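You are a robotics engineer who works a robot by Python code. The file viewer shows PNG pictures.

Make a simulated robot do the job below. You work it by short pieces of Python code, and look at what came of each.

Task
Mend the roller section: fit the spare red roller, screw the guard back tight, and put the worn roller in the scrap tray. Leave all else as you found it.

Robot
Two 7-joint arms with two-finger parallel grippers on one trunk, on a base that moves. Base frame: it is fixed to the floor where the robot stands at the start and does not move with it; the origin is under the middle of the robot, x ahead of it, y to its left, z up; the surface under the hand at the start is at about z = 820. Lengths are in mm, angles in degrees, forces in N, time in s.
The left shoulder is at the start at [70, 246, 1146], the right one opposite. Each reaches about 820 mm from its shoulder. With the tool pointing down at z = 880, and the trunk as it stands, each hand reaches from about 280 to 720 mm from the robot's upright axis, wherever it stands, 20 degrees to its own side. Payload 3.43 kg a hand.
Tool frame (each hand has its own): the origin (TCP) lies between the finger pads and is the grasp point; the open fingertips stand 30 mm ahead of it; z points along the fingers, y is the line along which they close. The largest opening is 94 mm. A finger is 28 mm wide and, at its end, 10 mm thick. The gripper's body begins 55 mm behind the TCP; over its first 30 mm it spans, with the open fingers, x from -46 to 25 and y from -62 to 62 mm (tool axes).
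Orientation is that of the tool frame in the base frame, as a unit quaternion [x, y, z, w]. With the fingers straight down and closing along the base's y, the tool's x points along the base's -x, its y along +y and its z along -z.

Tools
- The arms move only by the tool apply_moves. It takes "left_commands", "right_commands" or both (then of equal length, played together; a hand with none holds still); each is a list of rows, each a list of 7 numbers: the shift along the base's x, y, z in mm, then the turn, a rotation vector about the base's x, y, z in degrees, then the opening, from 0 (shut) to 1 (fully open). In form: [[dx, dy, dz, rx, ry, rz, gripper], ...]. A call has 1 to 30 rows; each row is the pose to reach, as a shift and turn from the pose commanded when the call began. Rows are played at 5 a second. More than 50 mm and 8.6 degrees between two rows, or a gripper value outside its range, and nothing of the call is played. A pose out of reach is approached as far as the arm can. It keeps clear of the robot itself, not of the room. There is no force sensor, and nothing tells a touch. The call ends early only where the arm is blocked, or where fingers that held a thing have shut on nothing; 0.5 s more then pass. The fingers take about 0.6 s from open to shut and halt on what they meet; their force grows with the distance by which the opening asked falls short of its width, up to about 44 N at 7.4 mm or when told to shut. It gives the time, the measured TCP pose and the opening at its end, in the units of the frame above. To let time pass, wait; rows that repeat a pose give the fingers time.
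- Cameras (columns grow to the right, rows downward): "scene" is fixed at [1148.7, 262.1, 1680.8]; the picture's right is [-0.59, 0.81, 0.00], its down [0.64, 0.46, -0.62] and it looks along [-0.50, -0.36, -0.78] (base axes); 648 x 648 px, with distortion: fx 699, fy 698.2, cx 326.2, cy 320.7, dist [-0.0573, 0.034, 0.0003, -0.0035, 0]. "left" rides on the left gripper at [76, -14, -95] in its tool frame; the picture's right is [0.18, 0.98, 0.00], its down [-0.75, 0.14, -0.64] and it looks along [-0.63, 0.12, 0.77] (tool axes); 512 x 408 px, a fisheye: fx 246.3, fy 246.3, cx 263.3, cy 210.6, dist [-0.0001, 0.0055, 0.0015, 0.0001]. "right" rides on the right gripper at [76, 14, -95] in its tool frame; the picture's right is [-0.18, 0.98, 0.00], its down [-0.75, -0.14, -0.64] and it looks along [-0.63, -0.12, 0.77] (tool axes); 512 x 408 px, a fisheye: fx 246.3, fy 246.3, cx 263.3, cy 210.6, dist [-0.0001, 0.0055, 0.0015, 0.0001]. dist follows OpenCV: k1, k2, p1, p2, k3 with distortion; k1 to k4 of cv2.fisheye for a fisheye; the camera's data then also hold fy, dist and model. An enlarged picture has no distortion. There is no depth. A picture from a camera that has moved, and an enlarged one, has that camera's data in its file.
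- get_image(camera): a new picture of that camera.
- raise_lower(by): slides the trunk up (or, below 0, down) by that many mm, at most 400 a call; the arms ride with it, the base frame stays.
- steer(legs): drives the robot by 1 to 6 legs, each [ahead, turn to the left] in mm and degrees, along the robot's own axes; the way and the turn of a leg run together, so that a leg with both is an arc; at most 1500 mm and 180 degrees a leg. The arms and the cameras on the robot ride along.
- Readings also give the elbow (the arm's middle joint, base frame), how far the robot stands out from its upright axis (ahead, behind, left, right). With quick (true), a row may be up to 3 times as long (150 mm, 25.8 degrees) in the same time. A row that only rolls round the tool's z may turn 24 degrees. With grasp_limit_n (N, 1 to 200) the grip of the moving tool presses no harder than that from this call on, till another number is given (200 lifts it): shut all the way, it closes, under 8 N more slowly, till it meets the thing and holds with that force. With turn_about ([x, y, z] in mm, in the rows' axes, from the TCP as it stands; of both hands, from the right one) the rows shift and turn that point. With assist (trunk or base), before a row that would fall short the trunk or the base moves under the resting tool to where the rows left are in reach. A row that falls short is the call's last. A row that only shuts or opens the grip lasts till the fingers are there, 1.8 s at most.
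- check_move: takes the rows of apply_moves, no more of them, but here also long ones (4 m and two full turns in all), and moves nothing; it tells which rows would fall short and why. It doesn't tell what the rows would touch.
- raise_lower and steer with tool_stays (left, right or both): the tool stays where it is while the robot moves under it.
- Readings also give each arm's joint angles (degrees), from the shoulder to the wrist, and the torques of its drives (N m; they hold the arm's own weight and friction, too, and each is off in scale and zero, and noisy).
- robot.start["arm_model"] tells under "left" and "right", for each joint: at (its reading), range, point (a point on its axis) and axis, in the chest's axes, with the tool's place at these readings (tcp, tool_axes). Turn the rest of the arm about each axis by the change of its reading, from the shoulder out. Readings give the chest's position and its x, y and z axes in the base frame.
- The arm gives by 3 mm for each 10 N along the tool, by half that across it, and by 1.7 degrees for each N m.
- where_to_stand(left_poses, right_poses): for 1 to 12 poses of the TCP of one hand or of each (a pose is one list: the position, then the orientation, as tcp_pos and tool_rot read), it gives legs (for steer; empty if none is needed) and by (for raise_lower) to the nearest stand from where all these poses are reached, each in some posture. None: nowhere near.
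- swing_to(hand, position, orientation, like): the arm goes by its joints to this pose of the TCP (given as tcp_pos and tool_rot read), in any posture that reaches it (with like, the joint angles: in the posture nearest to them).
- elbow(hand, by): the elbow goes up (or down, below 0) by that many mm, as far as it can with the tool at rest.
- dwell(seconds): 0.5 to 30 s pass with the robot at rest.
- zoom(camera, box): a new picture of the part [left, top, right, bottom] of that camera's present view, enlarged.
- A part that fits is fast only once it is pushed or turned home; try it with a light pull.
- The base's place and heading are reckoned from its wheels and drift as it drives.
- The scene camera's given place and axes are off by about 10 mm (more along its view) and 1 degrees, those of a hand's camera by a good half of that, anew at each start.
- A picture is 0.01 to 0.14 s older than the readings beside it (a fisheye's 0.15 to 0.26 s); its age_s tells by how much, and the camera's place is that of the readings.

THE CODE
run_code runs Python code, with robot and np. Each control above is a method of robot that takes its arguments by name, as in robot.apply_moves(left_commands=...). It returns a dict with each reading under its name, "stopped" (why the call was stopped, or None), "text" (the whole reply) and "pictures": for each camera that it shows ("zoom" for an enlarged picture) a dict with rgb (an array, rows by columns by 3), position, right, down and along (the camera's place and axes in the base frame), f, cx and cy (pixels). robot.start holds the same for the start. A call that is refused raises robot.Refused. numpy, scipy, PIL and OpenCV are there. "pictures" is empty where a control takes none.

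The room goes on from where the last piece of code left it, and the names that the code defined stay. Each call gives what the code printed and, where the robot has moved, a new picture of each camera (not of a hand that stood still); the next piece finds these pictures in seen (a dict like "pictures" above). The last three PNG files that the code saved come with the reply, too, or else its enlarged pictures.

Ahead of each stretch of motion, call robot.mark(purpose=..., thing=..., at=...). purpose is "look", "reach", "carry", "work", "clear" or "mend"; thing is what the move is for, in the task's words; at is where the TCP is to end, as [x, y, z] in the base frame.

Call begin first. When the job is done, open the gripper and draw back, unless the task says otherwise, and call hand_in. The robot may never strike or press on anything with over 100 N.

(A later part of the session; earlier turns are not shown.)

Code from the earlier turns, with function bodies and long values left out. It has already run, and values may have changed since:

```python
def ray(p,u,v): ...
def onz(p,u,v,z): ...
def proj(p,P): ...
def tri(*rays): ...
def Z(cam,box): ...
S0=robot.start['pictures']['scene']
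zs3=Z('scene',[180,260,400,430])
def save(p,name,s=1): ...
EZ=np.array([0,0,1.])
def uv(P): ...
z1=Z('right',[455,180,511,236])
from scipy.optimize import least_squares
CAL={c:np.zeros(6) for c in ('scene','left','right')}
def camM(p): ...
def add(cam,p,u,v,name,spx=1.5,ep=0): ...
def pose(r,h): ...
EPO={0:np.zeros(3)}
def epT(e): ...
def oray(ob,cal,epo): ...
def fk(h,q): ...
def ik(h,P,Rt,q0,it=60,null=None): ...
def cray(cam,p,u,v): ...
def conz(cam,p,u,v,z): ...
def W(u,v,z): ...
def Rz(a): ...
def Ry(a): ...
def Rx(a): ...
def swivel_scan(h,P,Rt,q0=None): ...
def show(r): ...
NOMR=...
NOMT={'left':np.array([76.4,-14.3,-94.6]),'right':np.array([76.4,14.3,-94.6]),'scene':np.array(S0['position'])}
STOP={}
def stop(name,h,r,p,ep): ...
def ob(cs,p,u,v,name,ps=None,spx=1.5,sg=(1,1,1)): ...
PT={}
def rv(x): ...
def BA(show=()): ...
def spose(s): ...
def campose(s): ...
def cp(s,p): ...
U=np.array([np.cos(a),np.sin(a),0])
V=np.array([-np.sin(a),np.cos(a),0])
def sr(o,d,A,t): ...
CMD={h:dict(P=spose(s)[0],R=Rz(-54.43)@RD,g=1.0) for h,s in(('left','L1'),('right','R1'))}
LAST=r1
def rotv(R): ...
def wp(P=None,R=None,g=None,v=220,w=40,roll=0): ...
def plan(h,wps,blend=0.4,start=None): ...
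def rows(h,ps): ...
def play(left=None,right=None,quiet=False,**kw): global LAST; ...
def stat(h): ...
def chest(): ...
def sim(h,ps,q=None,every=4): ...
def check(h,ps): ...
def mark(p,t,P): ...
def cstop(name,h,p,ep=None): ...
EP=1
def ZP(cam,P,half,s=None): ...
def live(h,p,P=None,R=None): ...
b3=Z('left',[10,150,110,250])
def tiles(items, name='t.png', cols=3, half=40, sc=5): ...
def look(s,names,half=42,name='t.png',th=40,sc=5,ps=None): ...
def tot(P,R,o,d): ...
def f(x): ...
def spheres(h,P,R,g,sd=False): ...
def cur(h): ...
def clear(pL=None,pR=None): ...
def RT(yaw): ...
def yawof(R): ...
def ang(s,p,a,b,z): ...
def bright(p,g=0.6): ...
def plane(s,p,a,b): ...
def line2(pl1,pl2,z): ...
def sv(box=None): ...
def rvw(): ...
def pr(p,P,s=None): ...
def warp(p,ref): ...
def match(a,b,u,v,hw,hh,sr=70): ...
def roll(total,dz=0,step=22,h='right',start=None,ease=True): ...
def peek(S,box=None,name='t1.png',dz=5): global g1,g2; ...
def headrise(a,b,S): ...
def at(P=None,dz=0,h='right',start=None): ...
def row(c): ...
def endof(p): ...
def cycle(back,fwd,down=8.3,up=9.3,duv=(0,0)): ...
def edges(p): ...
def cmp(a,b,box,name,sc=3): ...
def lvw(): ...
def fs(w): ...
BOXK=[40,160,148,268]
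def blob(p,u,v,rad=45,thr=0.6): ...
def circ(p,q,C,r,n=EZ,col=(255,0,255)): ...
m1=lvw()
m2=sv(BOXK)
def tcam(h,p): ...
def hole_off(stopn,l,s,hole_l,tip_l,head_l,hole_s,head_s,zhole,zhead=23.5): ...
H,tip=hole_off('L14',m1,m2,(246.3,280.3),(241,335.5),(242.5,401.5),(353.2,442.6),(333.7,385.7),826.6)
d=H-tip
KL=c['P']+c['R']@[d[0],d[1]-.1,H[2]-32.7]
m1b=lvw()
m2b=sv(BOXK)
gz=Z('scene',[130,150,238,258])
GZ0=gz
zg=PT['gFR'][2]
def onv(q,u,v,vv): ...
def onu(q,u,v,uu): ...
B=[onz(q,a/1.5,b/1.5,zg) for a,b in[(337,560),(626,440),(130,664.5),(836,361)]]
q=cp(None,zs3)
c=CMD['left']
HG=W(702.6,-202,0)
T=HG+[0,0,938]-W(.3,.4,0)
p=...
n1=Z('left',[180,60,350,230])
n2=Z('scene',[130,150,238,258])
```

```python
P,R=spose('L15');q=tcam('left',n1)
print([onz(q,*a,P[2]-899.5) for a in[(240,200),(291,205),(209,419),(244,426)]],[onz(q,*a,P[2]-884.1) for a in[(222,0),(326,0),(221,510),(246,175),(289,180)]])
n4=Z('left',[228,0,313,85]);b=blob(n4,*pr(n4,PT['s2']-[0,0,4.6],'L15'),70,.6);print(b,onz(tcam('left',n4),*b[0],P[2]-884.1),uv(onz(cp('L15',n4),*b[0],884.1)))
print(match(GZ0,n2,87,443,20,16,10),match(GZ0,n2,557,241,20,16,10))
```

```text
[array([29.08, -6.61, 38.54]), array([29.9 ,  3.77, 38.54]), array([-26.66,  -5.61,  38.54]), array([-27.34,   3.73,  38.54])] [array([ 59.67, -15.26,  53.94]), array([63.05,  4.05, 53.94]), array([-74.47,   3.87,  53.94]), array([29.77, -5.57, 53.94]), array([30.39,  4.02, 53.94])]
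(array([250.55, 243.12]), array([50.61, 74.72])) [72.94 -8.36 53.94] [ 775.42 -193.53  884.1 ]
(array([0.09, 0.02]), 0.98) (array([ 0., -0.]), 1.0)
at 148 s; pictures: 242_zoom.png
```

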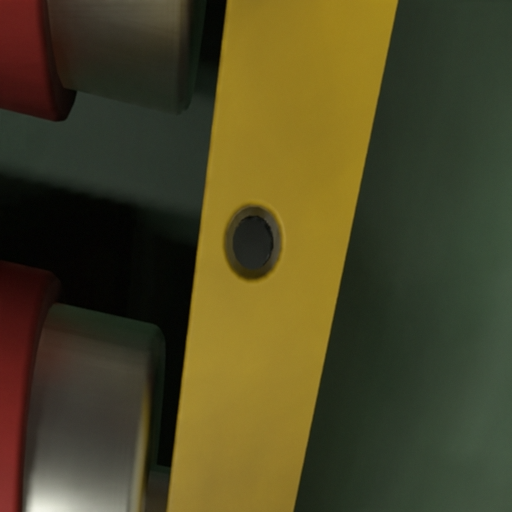

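```python
c=CMD['left'];GG=c['P']+c['R']@[1.0,-1.2,16.4];RGd=c['R']
p=plan('left',[wp(GG,v=50)]);p+=[(GG,RGd,0.0)]
r=play(left=p,grasp_limit_n=40)
o1=Z('left',[228,0,313,85]);o2=Z('scene',[130,150,238,258]);print(match(GZ0,o2,87,443,20,16,10),match(GZ0,o2,557,241,20,16,10))
assert 7<r['left_gripper_width']<12
GP=GG+W(127,0,0)
mark("carry","guard",GP)
r=play(left=plan('left',[wp(GG+W(0,-1,7),v=30),wp(GP+W(0,-1,7),v=110),wp(GP+W(0,0,3.5),v=20)]))
o3=Z('scene',[40,160,230,300]);o4=Z('left',[180,60,350,270]);cstop('L16','left',o4)
save(o1,'t1.png');save(o3,'t2.png',1.5);save(bright(o4),'t3.png',1.5)
```

```text
left t 149.5 uv [ 703.3 -201.2  921.6] err [0.39 1.04 0.5 ] [ 0.02 -0.11 -0.05] w 9.2 
   q [117.2, 11.5, 57.9, 107.4, -49.8, -69.8, -42.9] tau [21.12, 2.01, 8.47, -5.64, 0.0, -0.02, -0.18] elbow [ 818.   72. 1274.] chest z 1155.1
(array([1.88, 1.37]), 0.96) (array([2.05, 1.42]), 0.96)
STOPPED stopped in row 8 (left hand): the held thing left the tool; the commanded pose is now the measured one t: 151.4
left_tcp_pos: [697.1, -450.8, 928.4]
left_tool_rot: [0.986, -0.164, 0.001, -0.001]
left_gripper_width: 0.1
left_joint angles: [114.3, 19.2, 56.2, 96.7, -46.6, -75.6, -57.9]
left_joint torques: [23.55, 0.04, 8.14, -7.01, -0.01, -0.05, -0.24]
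left_elbow: [829.6, -171.3, 1253.4]
right_tcp_pos: [427.7, -567.0, 1085.2]
right_tool_rot: [0.951, 0.311, 0.0, 0.002]
right_gripper_width: 32.4
right_joint angles: [81.9, 59.6, 120.3, 118.2, -22.8, -147.4, -152.0]
right_joint torques: [11.51, 0.62, 6.91, -0.47, -0.11, 0.0, 0.07]
right_elbow: [120.3, -564.3, 1146.5]
left joints allow a turn about the tool's z of: [130.0, -210.0]
trunk travel left (down, up): [-734.0, 106.0]
robot x, y, heading: [375.0, -89.5, -54.3]
stands out: [564.0, 272.0, 390.0, 560.0]
chest position: [373.2, -86.6, 1153.7]
chest axes: [[0.5824, -0.8129, 0.001], [0.8129, 0.5824, 0.0013], [-0.0016, 0.0001, 1.0]]
stopped in row 8 (left hand): the held thing left the tool; the commanded pose is now the measured one
left t 151.4 uv [ 830.3 -201.2  925.1] err [-25.    -0.43   3.3 ] [ 0.13 -0.09 -0.05] w 0.1 
   q [114.3, 19.2, 56.2, 96.7, -46.6, -75.6, -57.9] tau [23.55, 0.04, 8.14, -7.01, -0.01, -0.05, -0.24] elbow [ 840.  106. 1253.] chest z 1153.7
L16 meas-cmd [-23.78  -0.63   3.23] [ 0.06 -0.1  -0.05]
at 151 s; pictures: scene, left, t1.png, t2.png, t3.png
```

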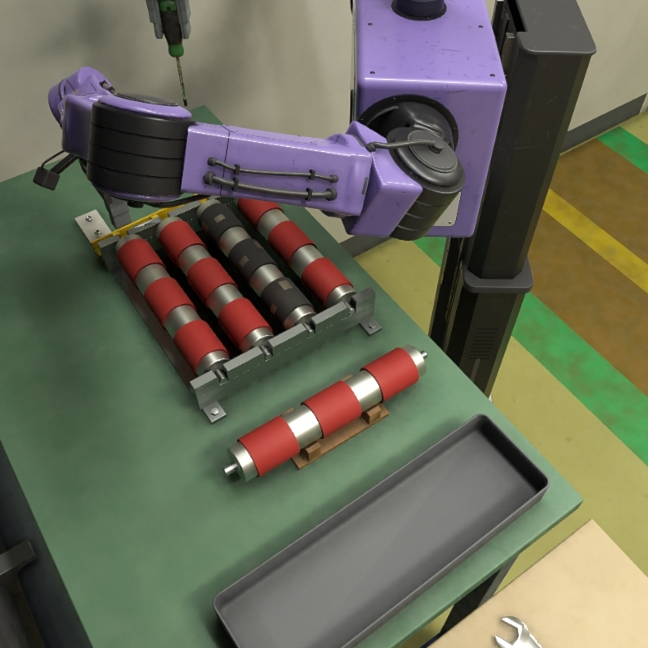

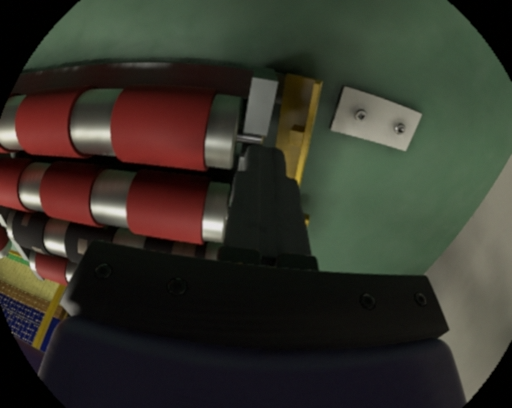

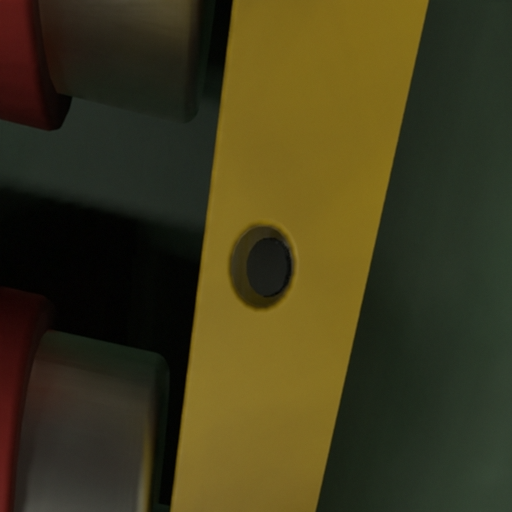

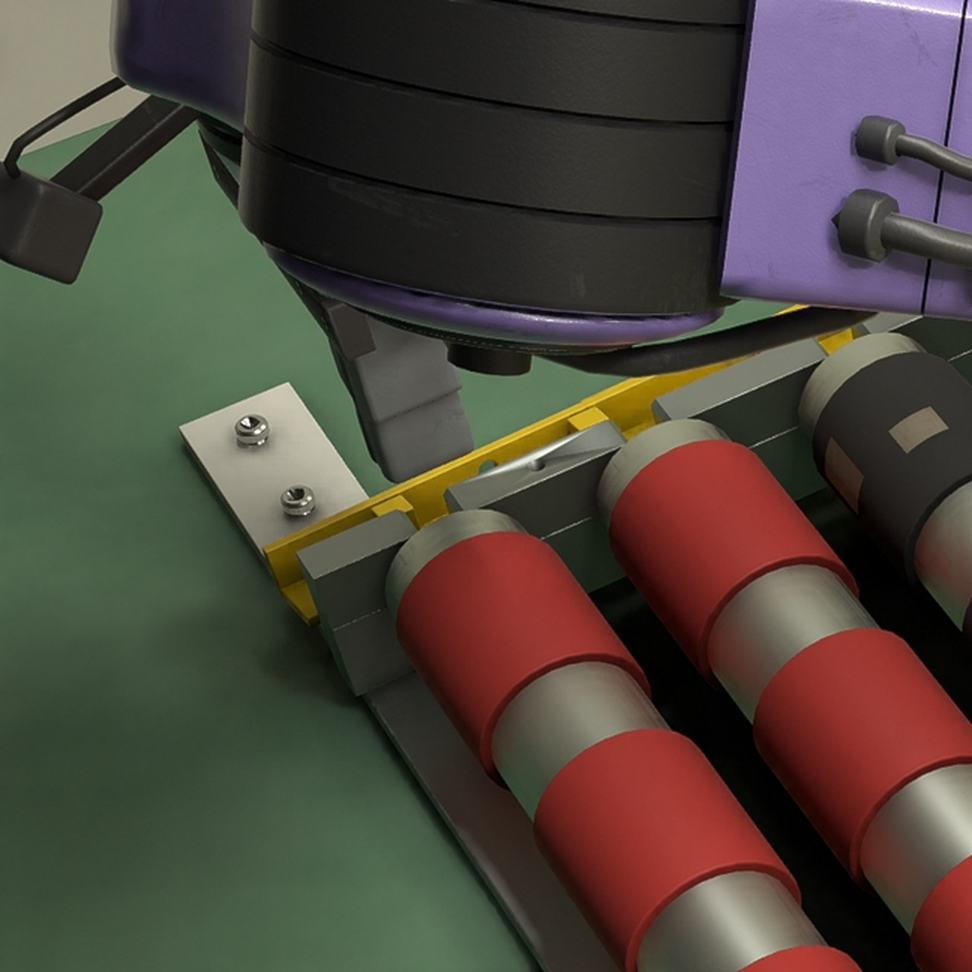

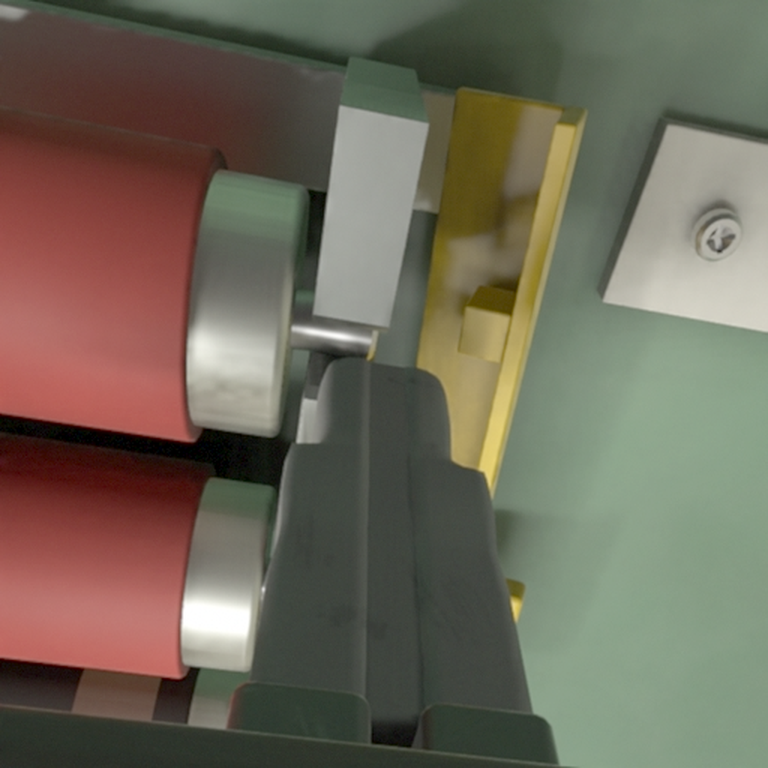

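```python
def resync(h,s):
    S=STOP[s];CMD[h]=dict(P=S['P'].copy(),R=S['R'].copy(),g=CMD[h]['g'])
resync('left','L16');print(uv(CMD['left']['P']))
stat('right')
pl=robot.get_image(camera='left')['pictures']['left'];prr=robot.get_image(camera='right')['pictures']['right']
u1=Z('right',[90,0,210,90]);cstop('R16','right',u1)
u2=Z('left',[230,55,350,175]);u3=Z('left',[0,80,260,300])
save(bright(u1),'t1.png',1.5);save(bright(u2),'t2.png',1.5);save(bright(pl),'t3.png',2)
```

```text
[ 806.52 -201.83  928.33]
right t 151.4 uv [ 590. -400. 1085.] err [-2.16  1.42  0.2 ] [-0.18 -0.14  0.05] w 32.4 
   q [81.9, 59.6, 120.3, 118.2, -22.8, -147.4, -152.0] tau [11.51, 0.62, 6.91, -0.47, -0.11, 0.0, 0.07] elbow [ 296. -495. 1146.] chest z 1153.7
R16 meas-cmd [-2.27  0.59 -0.48] [-0.11 -0.06  0.04]
at 151 s; pictures: t1.png, t2.png, t3.png
```

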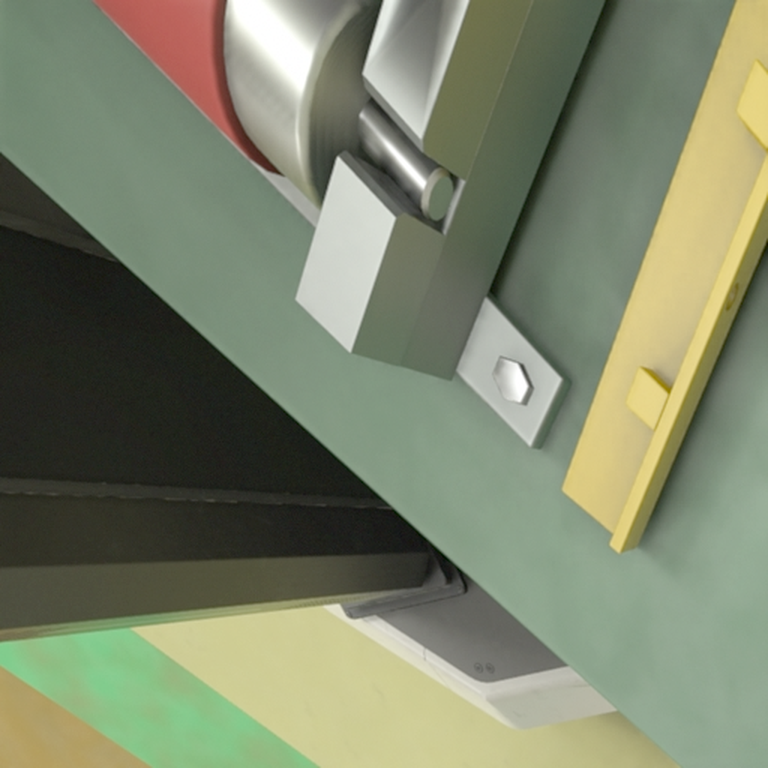

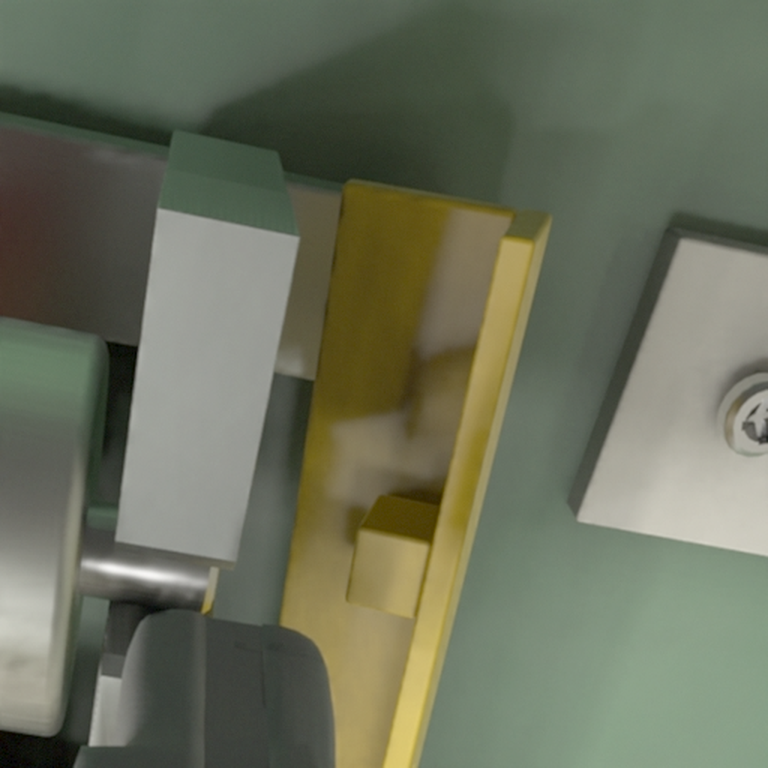

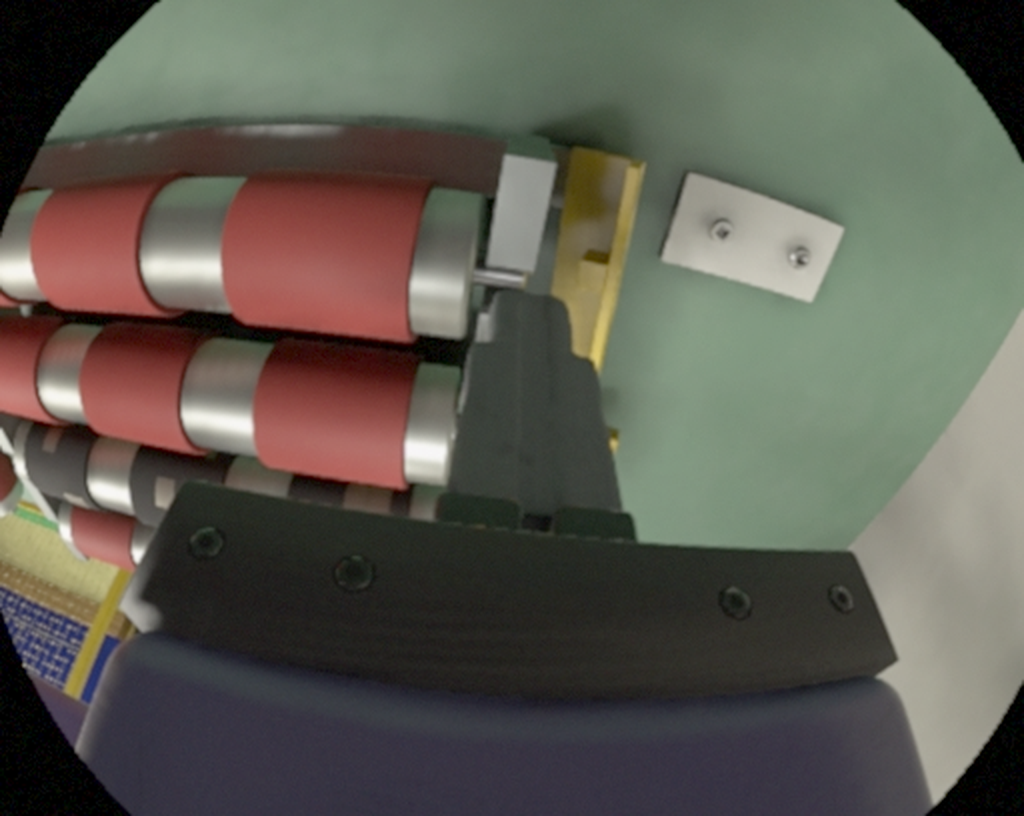

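```python
TF=np.array([U,V,EZ]).T
def fitpose(obs,P0,R0,verbose=True):
    def f(x):
        R=rv(x[3:])@R0
        return np.concatenate([(proj(q,P0+x[:3]+R@np.array(m,float))-px)/s for q,px,m,s in obs])
    o=least_squares(f,np.zeros(6),loss='soft_l1')
    if verbose: print('res',o.fun.round(1))
    return P0+o.x[:3],rv(o.x[3:])@R0
def shiftcam(q,px,P):
    # remove this view's residual pointing error with a known point
    o,d=ray(q,*px);L=(P-o)@d;q=dict(q);sh=P-(o+L*d);q['position']=q['position']+sh;print('shift',uv(sh));return q
k=1/1.5
qr=shiftcam(cp('R16',u1),(511*k,381*k),PT['bNR']);ql=shiftcam(cp('L16',u2),(578*k,521*k),PT['kNL']);qs=cp(None,o3)
obs=[(qr,np.array(a)*k,m,2) for a,m in[((562,489),(-150,3,-24)),((610,543),(-150,19,-3)),((622,553),(-150,19,0)),((638,546),(-150,0,0)),((732,296),(-72,12,0))]]
obs+=[(ql,np.array(a)*k,m,2) for a,m in[((345,184),(150,3,-24)),((502,235),(150,19,-3)),((534,241),(150,19,0)),((552,214),(150,0,0))]]
obs+=[(qs,np.array(a)*k,m,1) for a,m in[((265,546),(150,19,0)),((309,622),(150,3,-24))]]
GdP,GdR=fitpose(obs,W(702,-240,825),TF@Rx(90))
print(uv(GdP),TF.T@GdR)
for m in[(-150,0,-24),(-150,0,0),(150,0,-24),(150,0,0),(0,0,15),(0,10,15)]: print(m,uv(GdP+GdR@m))
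def ing(q,P,R):
    q=dict(q);q['position']=R.T@(q['position']-P)
    for n in('right','down','along'): q[n]=R.T@q[n]
    return q
g=ing(ql,GdP,GdR);A=onz(g,414*k,618*k,-3);print('lug',A,onz(g,431*k,543*k,-3))
for a in[(357,528),(346,601)]:
    o,d=ray(g,a[0]*k,a[1]*k);print(o+d*(A[1]-o[1])/d[1])
o,d=ray(g,381*k,494*k);print(o+d*(113-o[0])/d[0])
print('rail',[uv(onz(ql,a*k,b*k,881.1)) for a,b in[(157,208),(299,237),(116,541),(236,562)]])
print('roller end, axle',[uv(onz(ql,a*k,b*k,862.7)) for a,b in[(92,480),(216,590),(150,565),(150,606)]])
```

```text
shift [-0.57  2.83  1.17]
shift [-0.91  1.08 -0.09]
res [ 7.9  3.8 -0.2 -0.2 -1.8 -1.3  3.   2.6 -2.  -4.   0.2 -0.6  2.2  0.6  0.6 -0.3 -2.9 -4.8  5.3 -3.9  5.7  0.3]
[ 706.78 -250.9   834.85] [[ 0.99 -0.09  0.1 ]
 [ 0.12  0.22 -0.97]
 [ 0.07  0.97  0.23]]
(-150, 0, -24) [ 555.8  -245.49  818.98]
(-150, 0, 0) [ 558.21 -268.73  824.46]
(150, 0, -24) [ 852.95 -209.83  839.76]
(150, 0, 0) [ 855.36 -233.07  845.24]
(0, 0, 15) [ 708.29 -265.43  838.27]
(0, 10, 15) [ 707.34 -263.23  847.98]
lug [149.73 107.36  -3.  ] [151.46 100.66  -3.  ]
[154.77 107.36  -7.19]
[150.1  107.36  -7.24]
[113.    4.8 -13.9]
rail [array([ 852.28, -187.29,  881.1 ]), array([ 852.23, -201.41,  881.1 ]), array([ 818.72, -187.34,  881.1 ]), array([ 818.63, -201.31,  881.1 ])]
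roller end, axle [array([ 818.48, -183.17,  862.7 ]), array([ 806.87, -201.  ,  862.7 ]), array([ 808.78, -191.87,  862.7 ]), array([ 803.12, -192.65,  862.7 ])]
at 151 s; pictures: none, as the robot has not moved
```

```python
c=CMD['left']
mark("reach","worn roller",W(668.7,-37.3,886))
p=plan('left',[wp(c['P']+W(10,5,30),RT(-165),0.2,v=150,w=42),wp(W(855.7,-171.2,950),RT(-90),0.70,w=42)]);clear(p)
r=play(left=p,grasp_limit_n=200)
PRE=dict(r);preL=robot.get_image(camera='left')['pictures']['left'];cstop('L17','left',preL)
v1=Z('left',[0,120,200,280]);v2=Z('left',[120,120,300,280]);v3=Z('scene',[70,140,280,290])
save(bright(v1),'t1.png',1.5);save(bright(v2),'t2.png',1.5);save(v3,'t3.png',1.5)
def drive(legs):
    global LAST,EP
    a=LAST;r=robot.steer(legs=legs);LAST=r;print(r['stopped'],a['robot x, y, heading'],r['robot x, y, heading'])
    dR=[rotv(np.array(r['chest axes']).T@np.array(a['chest axes']))[2]]+[rotv(pose(r,h)[1]@pose(a,h)[1].T)[2] for h in CMD];Rr=Rz(np.mean(dR))
    ts=[np.array(r[k])-Rr@a[k] for k in('left_tcp_pos','right_tcp_pos','chest position','left_elbow','right_elbow')];t=np.mean(ts,0)*[1,1,0];print(dR,np.array(ts).std(0))
    for h in CMD: CMD[h]=dict(P=Rr@CMD[h]['P']+t,R=Rr@CMD[h]['R'],g=CMD[h]['g'])
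    EPO[EP+1]=EPO[EP].copy();EP+=1
    stat('left');stat('right');return r
r=drive([[-230,0]])
```

```text
hand gap [136, 137, 140, 145, 150, 155, 160, 165, 170, 176, 180, 184, 186]
left t 154.5 uv [ 855.7 -171.2  950. ] err [ 0.34 -0.13 -1.2 ] [-0.07 -0.09  0.19] w 64.3 
   q [130.3, 14.3, 36.6, 96.8, -29.3, -63.0, 11.1] tau [23.1, -0.07, 5.78, -8.21, -0.03, 0.03, -0.19] elbow [ 802.  107. 1321.] chest z 1154.5
L17 meas-cmd [ 0.58 -0.37 -0.8 ] [-0.04 -0.15  0.17]
None [375.0, -89.4, -54.3] [238.8, 106.7, -54.5]
[np.float64(-0.028646464588057065), np.float64(-0.15994079602608732), np.float64(0.0)] [1.6  1.84 1.77]
left t 156.7 uv [667.07 -33.46 950.  ] err [-0.43 -2.03  1.1 ] [-0.13 -0.19  0.09] w 64.3 
   q [130.3, 14.4, 36.6, 96.9, -29.3, -63.0, 11.0] tau [22.61, 0.34, 6.0, -8.73, 0.03, -0.07, -0.23] elbow [ 614.  246. 1318.] chest z 1153.9
right t 156.7 uv [ 401.12 -261.97 1085.  ] err [-1.16  0.06  0.2 ] [-0.25 -0.05  0.01] w 32.4 
   q [81.9, 59.7, 120.2, 118.2, -22.8, -147.5, -151.8] tau [11.66, 0.91, 7.01, -0.55, -0.17, 0.03, -0.01] elbow [ 107. -355. 1145.] chest z 1153.9
at 157 s; pictures: scene, right, left, t1.png, t2.png, t3.png
```

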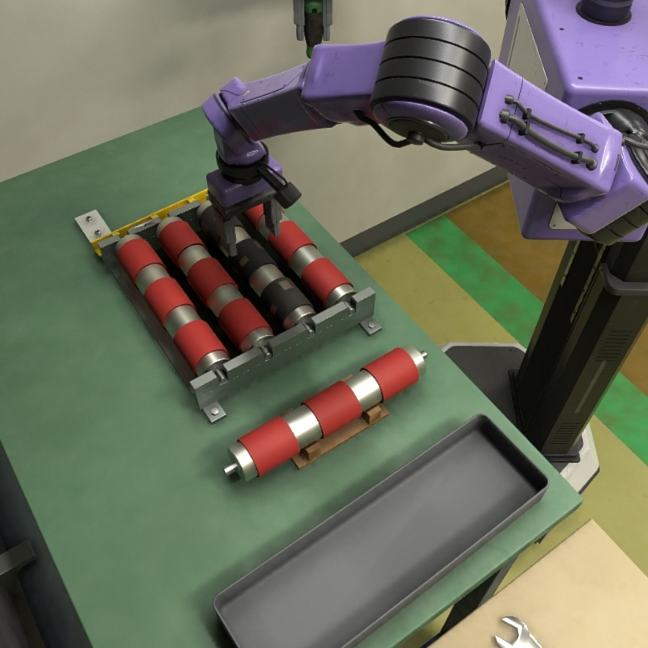

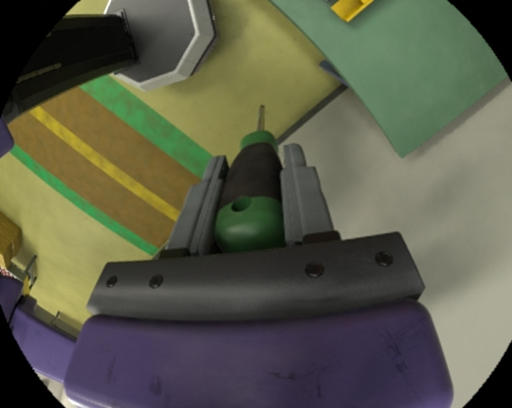

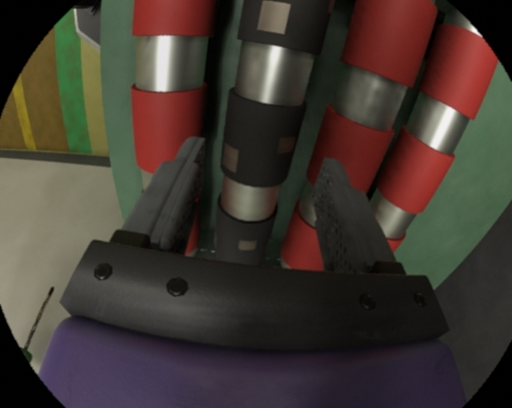

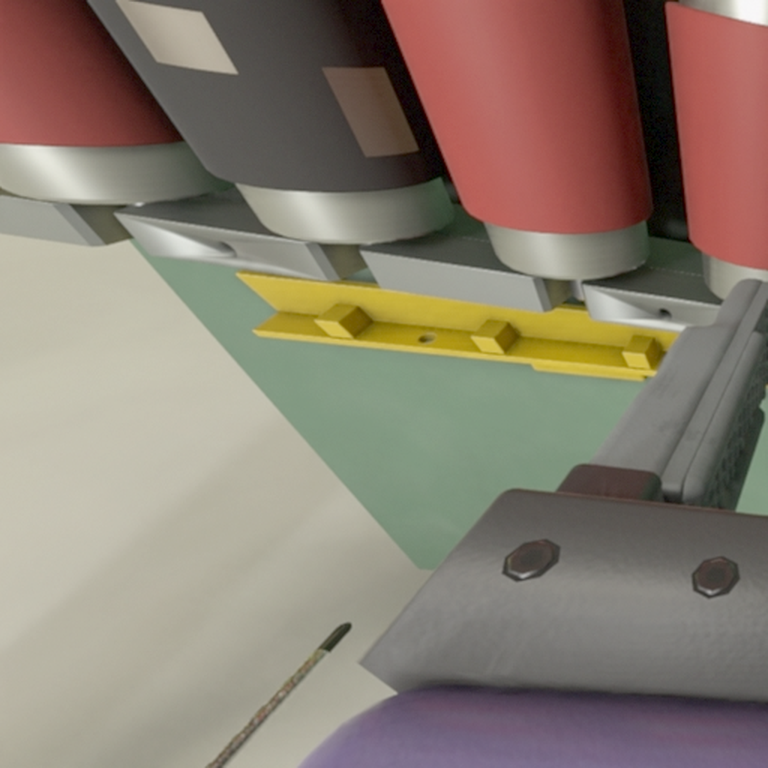

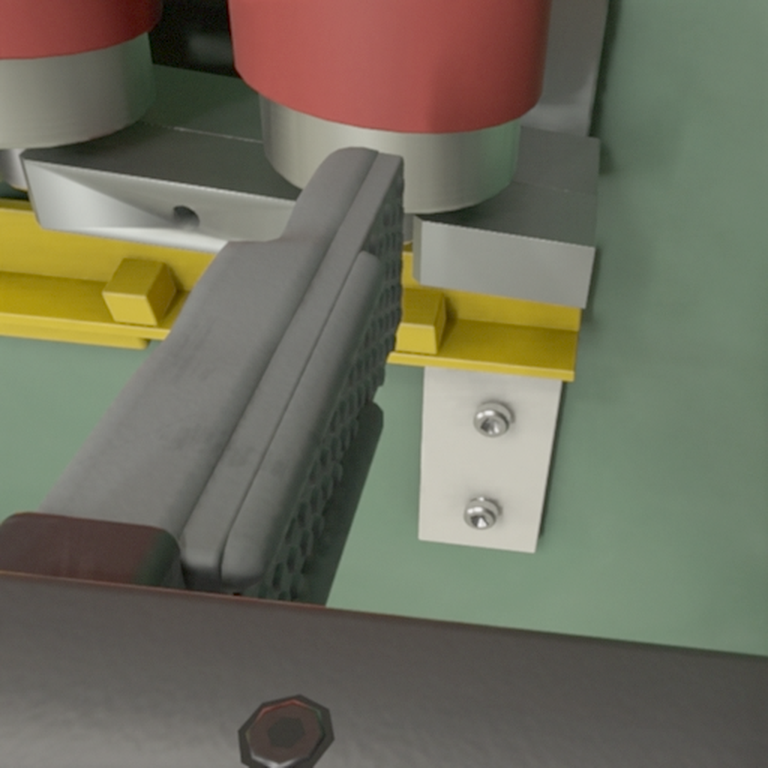

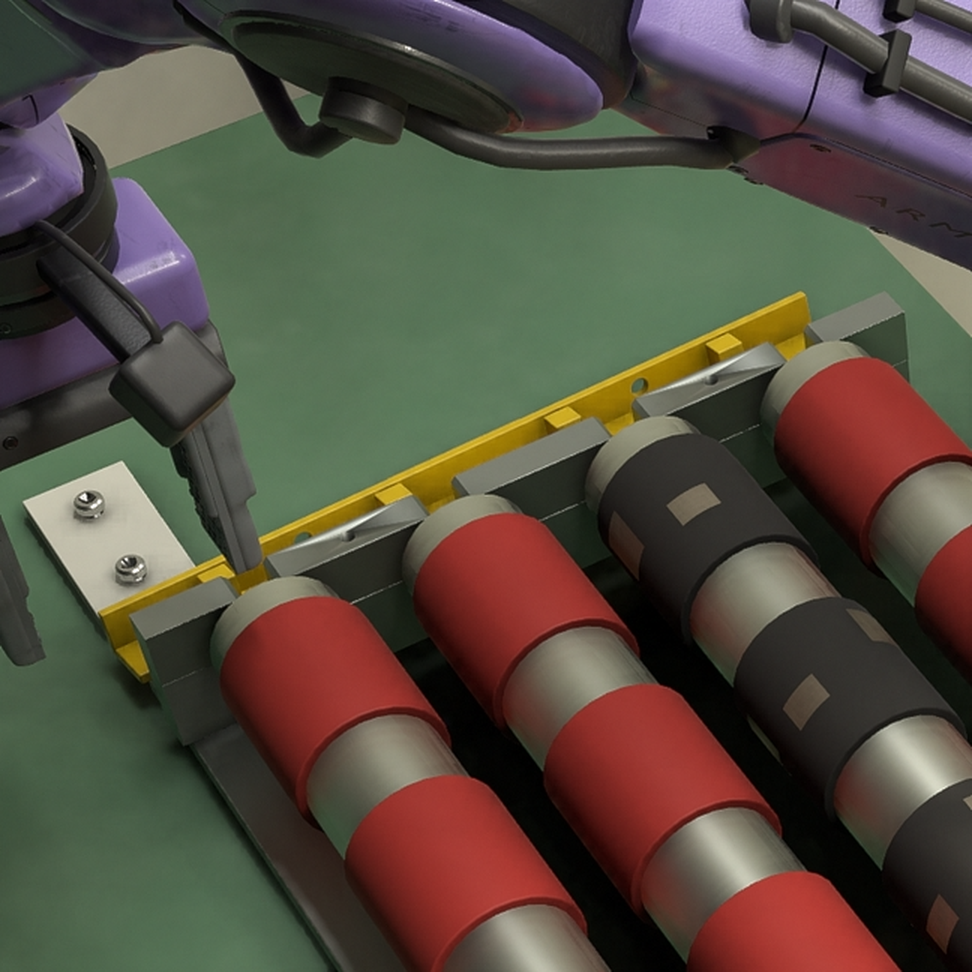

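```python
w1=Z('left',[150,0,390,240]);cstop('L18','left',w1);w2=Z('scene',[200,190,308,298]);w3=Z('left',[235,0,320,85])
save(bright(w1),'t1.png',2);save(bright(w2),'t2.png',1.5);save(bright(w3),'t3.png',1)
```

```text
L18 meas-cmd [-0.36 -1.78  0.67] [-0.15 -0.19  0.06]
at 157 s; pictures: t1.png, t2.png, t3.png
```

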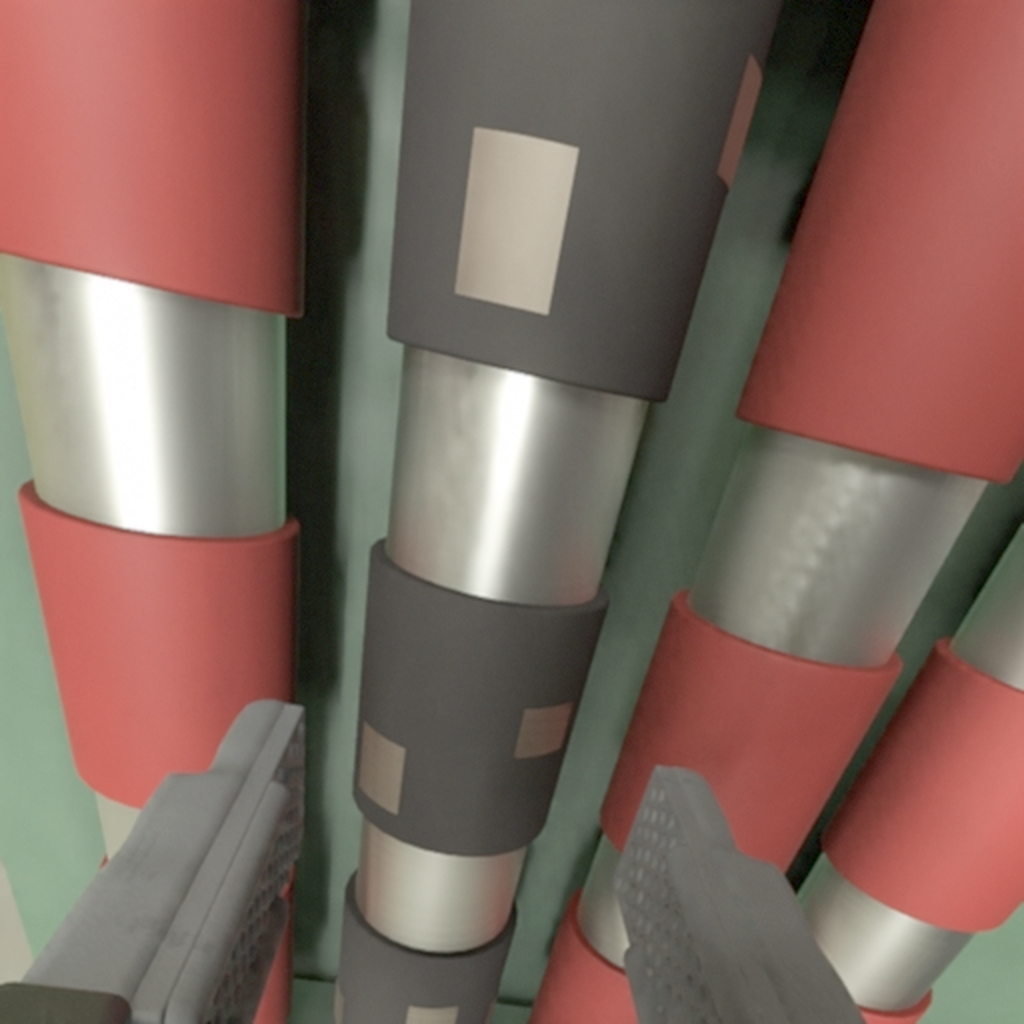

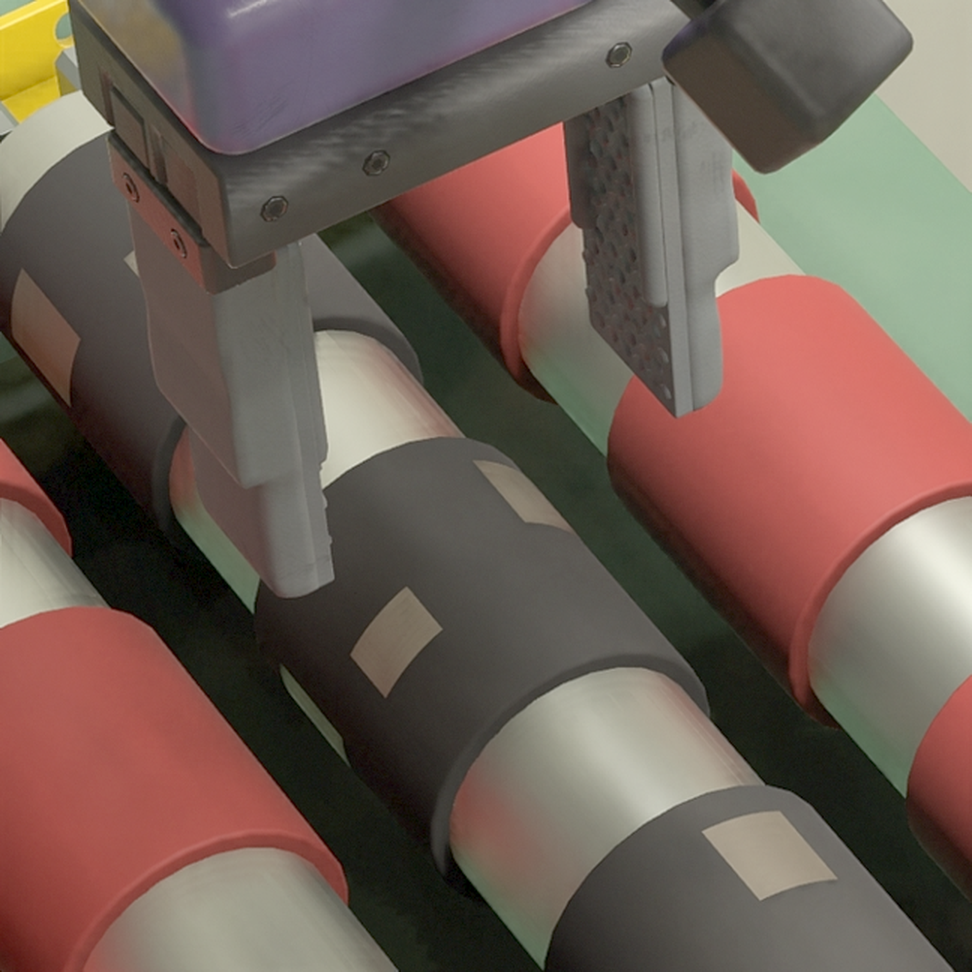

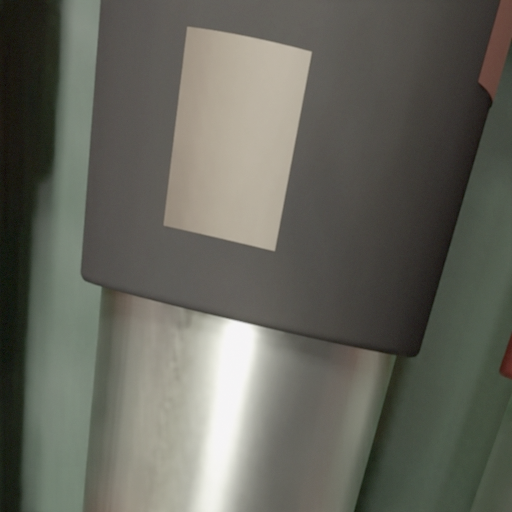

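```python
for n,a,b in[('pA1',(475,127),(837,878)),('pA2',(579,148),(760,899)),('pA3',(549,315),(702,832)),('pA4',(455,292),(780,811)),('pB1',(523,710),(442,629)),('pB2',(514,758),(407,587)),('pC1',(406,747),(525,522)),('pC2',(398,815),(473,460))]:
    ob('L18',w1,a[0]/2-.25,a[1]/2-.25,n,spx=1);ob(None,w2,b[0]/1.5-.17,b[1]/1.5-.17,n,spx=1)
for b,sg in[((677,416),(1,-1)),((591,322),(-1,-1)),((333,580),(1,1))]: ob(None,w2,b[0]/1.5,b[1]/1.5,'fing','L18',1.5,(sg[0],sg[1]*fs(65),1))
for s in('L15','L16','R16','L17','R6','R7','R8'): pass
BA(['pA1','pA3','pB1','pC1','s1','s2','rNi','rNo'])
def cyl(q,pts,A,t,r=None,zprior=None):
    t=np.array(t,float);n=np.cross(EZ,t);rs=[ray(q,*p) for p in pts]
    def f(x):
        AA=A+x[0]*n+x[1]*EZ;tt=t+np.radians(x[2])*n+np.radians(x[3])*EZ;tt/=np.linalg.norm(tt)
        return np.r_[[abs(sr(o,d,AA,tt)[1])-x[4] for o,d in rs],(x[4]-r)*3 if r else x[1]*3,x[3]*.1],AA,tt
    o=least_squares(lambda x:f(x)[0],[0,0,0,0,27.]);e,AA,tt=f(o.x);print('cyl',o.x,'res',e.round(1));return AA,tt
P,R=spose('L18');q=cp('L18',w1);print(uv(P),yawof(R))
A,t=cyl(q,np.array([(411,3),(388,325),(370,560),(355,790),(343,900),(781,3),(668,392),(607,605),(543,825),(516,915)])/2,W(668.7,-37,862.7),V);print(uv(A),uv(t))
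def hit(q,px,A,t,r):
    o,d=ray(q,*px);a=d-(d@t)*t;b=(o-A)-((o-A)@t)*t;s=(-a@b-np.sqrt((a@b)**2-(a@a)*(b@b-r*r)))/(a@a);return o+s*d
print([uv(hit(q,np.array(p)/2,A,t,r_)) for p,r_ in[((520,371),27.5),((490,600),25),((450,852),27.5),((430,950),25)]])
```

```text
res None fing L9 0.75 0.29
  res None fing L9 0.84 0.29
  res None fing L18 0.95 0.39
cost 62.6 {'scene': array([-0.41, -0.26, -0.71, 12.99, 14.38,  4.03]), 'left': array([-0.23, -0.46,  0.55,  1.44,  2.96,  8.06]), 'right': array([ 0.2 , -0.6 , -0.6 ,  4.83,  4.08, -1.59])} {0: array([6.24, 2.15, 0.97]), 1: array([0., 0., 0.]), 2: array([-0.41, -0.01, -0.94])}
pA1 [ 636.96 -157.58  889.33] [653.73  56.47 889.33] sd [0.9  0.8  1.18]
pA3 [ 644.81 -179.61  892.85] [668.27  38.16 892.85] sd [0.85 0.79 1.16]
pB1 [ 632.24 -246.78  887.54] [678.05 -29.48 887.54] sd [0.87 0.94 1.35]
pC1 [ 603.49 -252.47  886.03] [652.68 -44.14 886.03] sd [1.08 1.13 1.66]
s1 [ 534.48 -387.46  888.64] [ 630.94 -194.18  888.64] sd [0.45 0.39 0.68]
s2 [ 670.52 -434.37  888.69] [ 774.84 -194.66  888.69] sd [0.29 0.28 0.67]
rNi [561.58 -71.76 880.68] [554.68 113.37 880.68] sd [0.87 0.72 0.79]
rNo [565.95 -58.98 880.63] [554.69 126.87 880.63] sd [0.89 0.74 0.79]
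[667.23 -35.43 950.62] -90.94737191223959
cyl [ 1.87  0.   -1.36  0.71 28.1 ] res [ 0.2 -0.   0.  -0.6  0.5 -0.  -0.1  0.1  0.1 -0.1  0.   0.1]
[666.83 -37.   862.7 ] [0.02 1.   0.01]
[array([665.28,  30.42, 890.86]), array([666.62,  -7.1 , 888.06]), array([666.66, -69.69, 889.79]), array([ 665.63, -108.02,  886.82])]
at 157 s; pictures: none, as the robot has not moved
```

```python
c=CMD['left'];d=R.T@(A-1.6*t-P);print(d)
GW=c['P']+c['R']@[d[0],d[1],0];GW[2]=885;RW=Rz(-.35)@RT(yawof(c['R']))
p=plan('left',[wp(GW+[0,0,42],RW,0.64,v=80),wp(GW,v=55)])
r=play(left=p)
x1=Z('left',[150,40,390,280])
r=play(left=[(GW,RW,0.0)])
x2=Z('left',[150,0,390,240]);cstop('L19','left',x2);x3=Z('scene',[180,180,380,380])
```

```text
[-2.93 -0.68 87.94]
left t 158.6 uv [666.39 -36.39 885.  ] err [ 0.02 -1.82 -0.6 ] [0.   0.   0.03] w 60.3 
   q [122.8, 10.7, 33.7, 94.4, -34.4, -54.7, 9.5] tau [24.01, 0.56, 5.5, -7.35, 0.03, -0.02, -0.2] elbow [ 624.  215. 1289.] chest z 1153.6
left t 159.5 uv [666.39 -36.39 885.  ] err [ 0.28 -1.95 -0.6 ] [0.   0.   0.03] w 55.3 
   q [122.7, 10.6, 33.7, 94.3, -34.3, -54.8, 9.4] tau [23.29, 0.1, 5.55, -7.73, 0.04, 0.1, -0.22] elbow [ 624.  215. 1289.] chest z 1153.6
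L19 meas-cmd [-0.02 -2.86 -0.47] [-0.05 -0.03  0.01]
at 160 s; pictures: scene, left, 266_zoom.png, 268_zoom.png, 269_zoom.png
```

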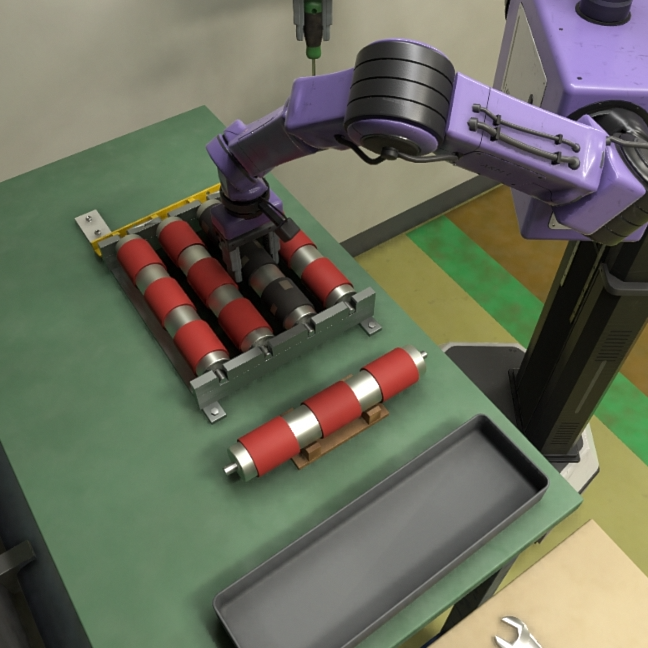

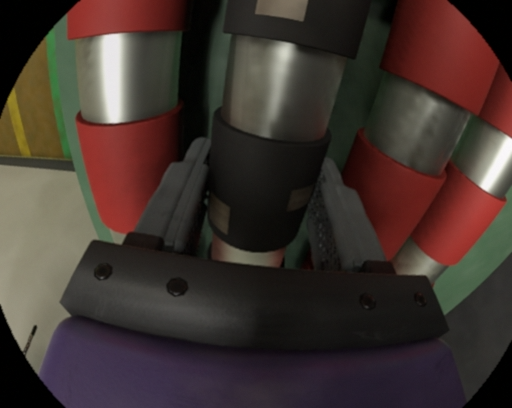

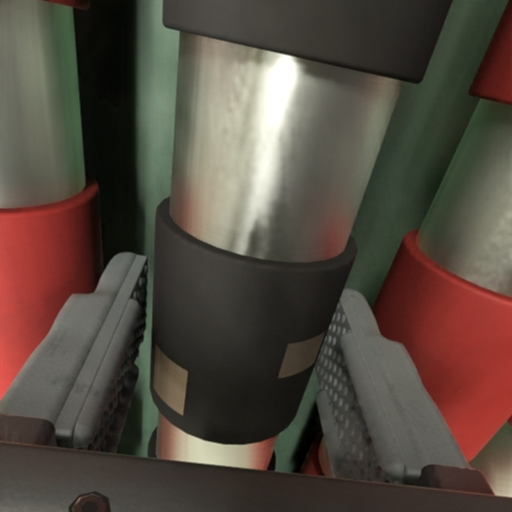

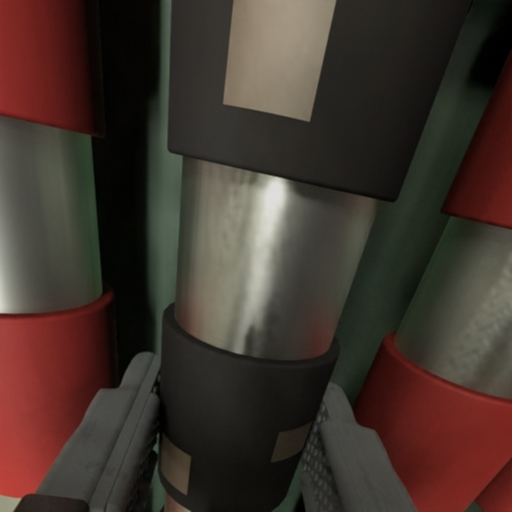

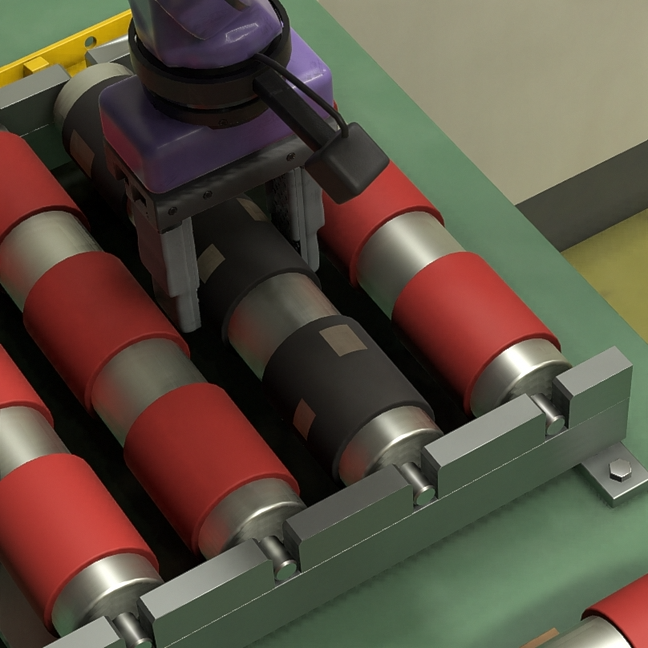

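```python
for n,a,b in[('NR',(481,413.5),(280,272)),('NL',(549.5,483),(505,303))]:
    P_,e=tri(ray(cp(None,S0),*a),ray(cp('R0',z1),*b));print(n,uv(P_),e)
q=cp(None,S0)
print([uv(onz(q,a/2,b/2,P_[2])).round() for a,b in[(945,831),(440,1190),(975,835),(1095,955),(1090,985),(710,1293),(430,1222),(468,1293)]])
mark("carry","worn roller",W(750,430,868))
t0_=LAST['left_joint torques']
r=play(left=plan('left',[wp(GW+[0,0,28],v=40),wp(GW+[0,0,85],v=120)]))
y1=Z('left',[150,0,390,240]);cstop('L20','left',y1);print(match(x2,y1,225,105,14,14,40),match(x2,y1,285,445,14,14,40))
```

```text
NR [554.23 365.05 863.81] [2.34, 2.34]
NL [552.09 488.07 861.75] [0.16, 0.16]
[array([567., 359., 862.]), array([958., 373., 862.]), array([552., 373., 862.]), array([549., 481., 862.]), array([566., 494., 862.]), array([865., 504., 862.]), array([971., 385., 862.]), array([973., 429., 862.])]
left t 161.5 uv [666.39 -36.39 970.  ] err [ 0.52 -0.49  0.3 ] [-0.09  0.07  0.03] w 55.3 
   q [132.8, 14.3, 37.1, 96.5, -26.0, -65.8, 10.2] tau [26.35, 1.73, 7.29, -10.57, 0.03, -0.09, -0.27] elbow [ 609.  246. 1329.] chest z 1153.3
L20 meas-cmd [ 0.46 -1.27  0.9 ] [-0.08  0.04 -0.02]
(array([ 0.32, -0.25]), 0.99) (array([0.05, 0.09]), 0.99)
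at 161 s; pictures: scene, left, 272_zoom.png
```

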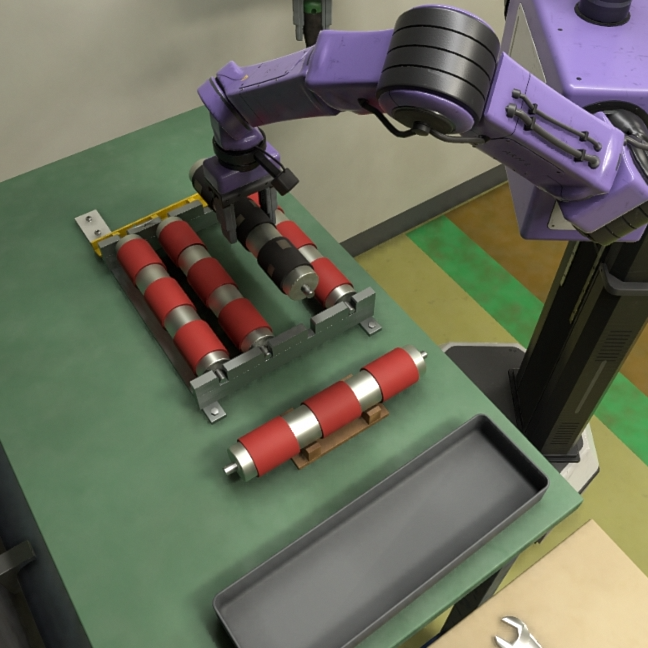

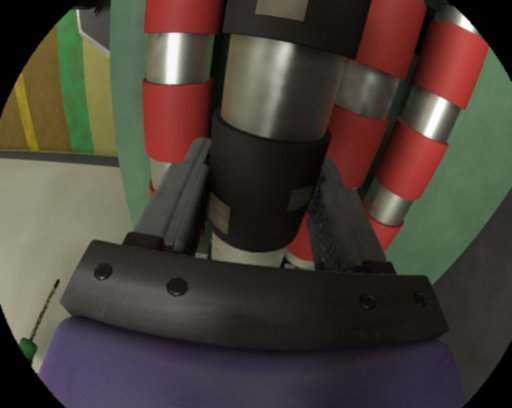

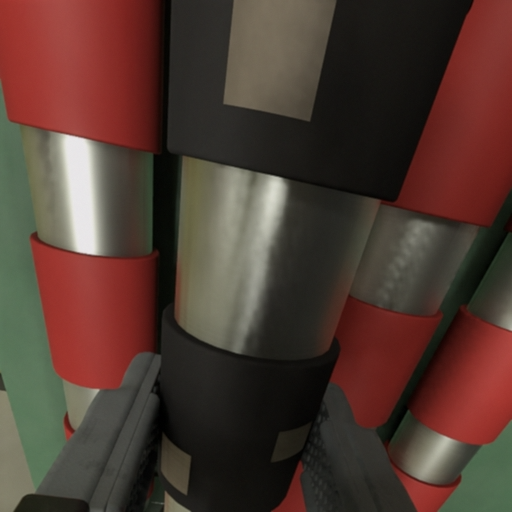

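```python
def O(P):
    R,t=epT(EPO[EP]);return R.T@(np.array(P)-t)
def OR(R): return epT(EPO[EP])[0].T@R
TR=O(W(760,434,869.5));RTr=RT(2.3)
p=plan('left',[wp(O(W(735,200,975)),RT(-43),v=200),wp(TR+[0,0,90],RTr,v=200),wp(TR+[0,0,12],v=120),wp(TR,v=30)])
sim('left',p,every=6);check('left',p)
r=play(left=p)
y2=Z('scene',[210,400,570,648]);y3=Z('left',[150,0,390,240]);print(match(x2,y3,225,105,14,14,40),match(x2,y3,285,445,14,14,40))
```

```text
0 [134.  16.  36.  99. -27. -65.  11.] 0.0 elbow [ 610.  255. 1334.] wrist [ 669.  -26. 1160.]
6 [162.  35.   2. 121. -32. -57.  30.] 0.0 elbow [ 576.  407. 1369.] wrist [ 726.  188. 1164.]
12 [170.  24. -44. 121.  -5. -42.   9.] 0.0 elbow [ 528.  405. 1402.] wrist [ 750.  412. 1150.]
18 [158.  35. -44. 116. -10. -28.   7.] 0.0 elbow [ 587.  421. 1354.] wrist [ 752.  436. 1061.]
19 [158.  35. -44. 116. -10. -28.   7.] 0.0 elbow [ 588.  421. 1353.] wrist [ 752.  436. 1059.]
every row is in reach
left t 165.7 uv [751.76 435.65 869.5 ] err [ 2.63 -1.37  2.  ] [ 0.13 -0.09 -0.02] w 55.3 
   q [153.0, 31.1, -43.2, 116.0, 3.0, -27.4, -2.9] tau [12.24, -12.57, -1.29, -6.78, -0.05, -0.11, -0.25] elbow [ 595.  396. 1358.] chest z 1155.4
(array([ 0.38, -0.87]), 0.99) (array([-0.14, -1.32]), 0.66)
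at 166 s; pictures: scene, left, 276_zoom.png, 277_zoom.png
```

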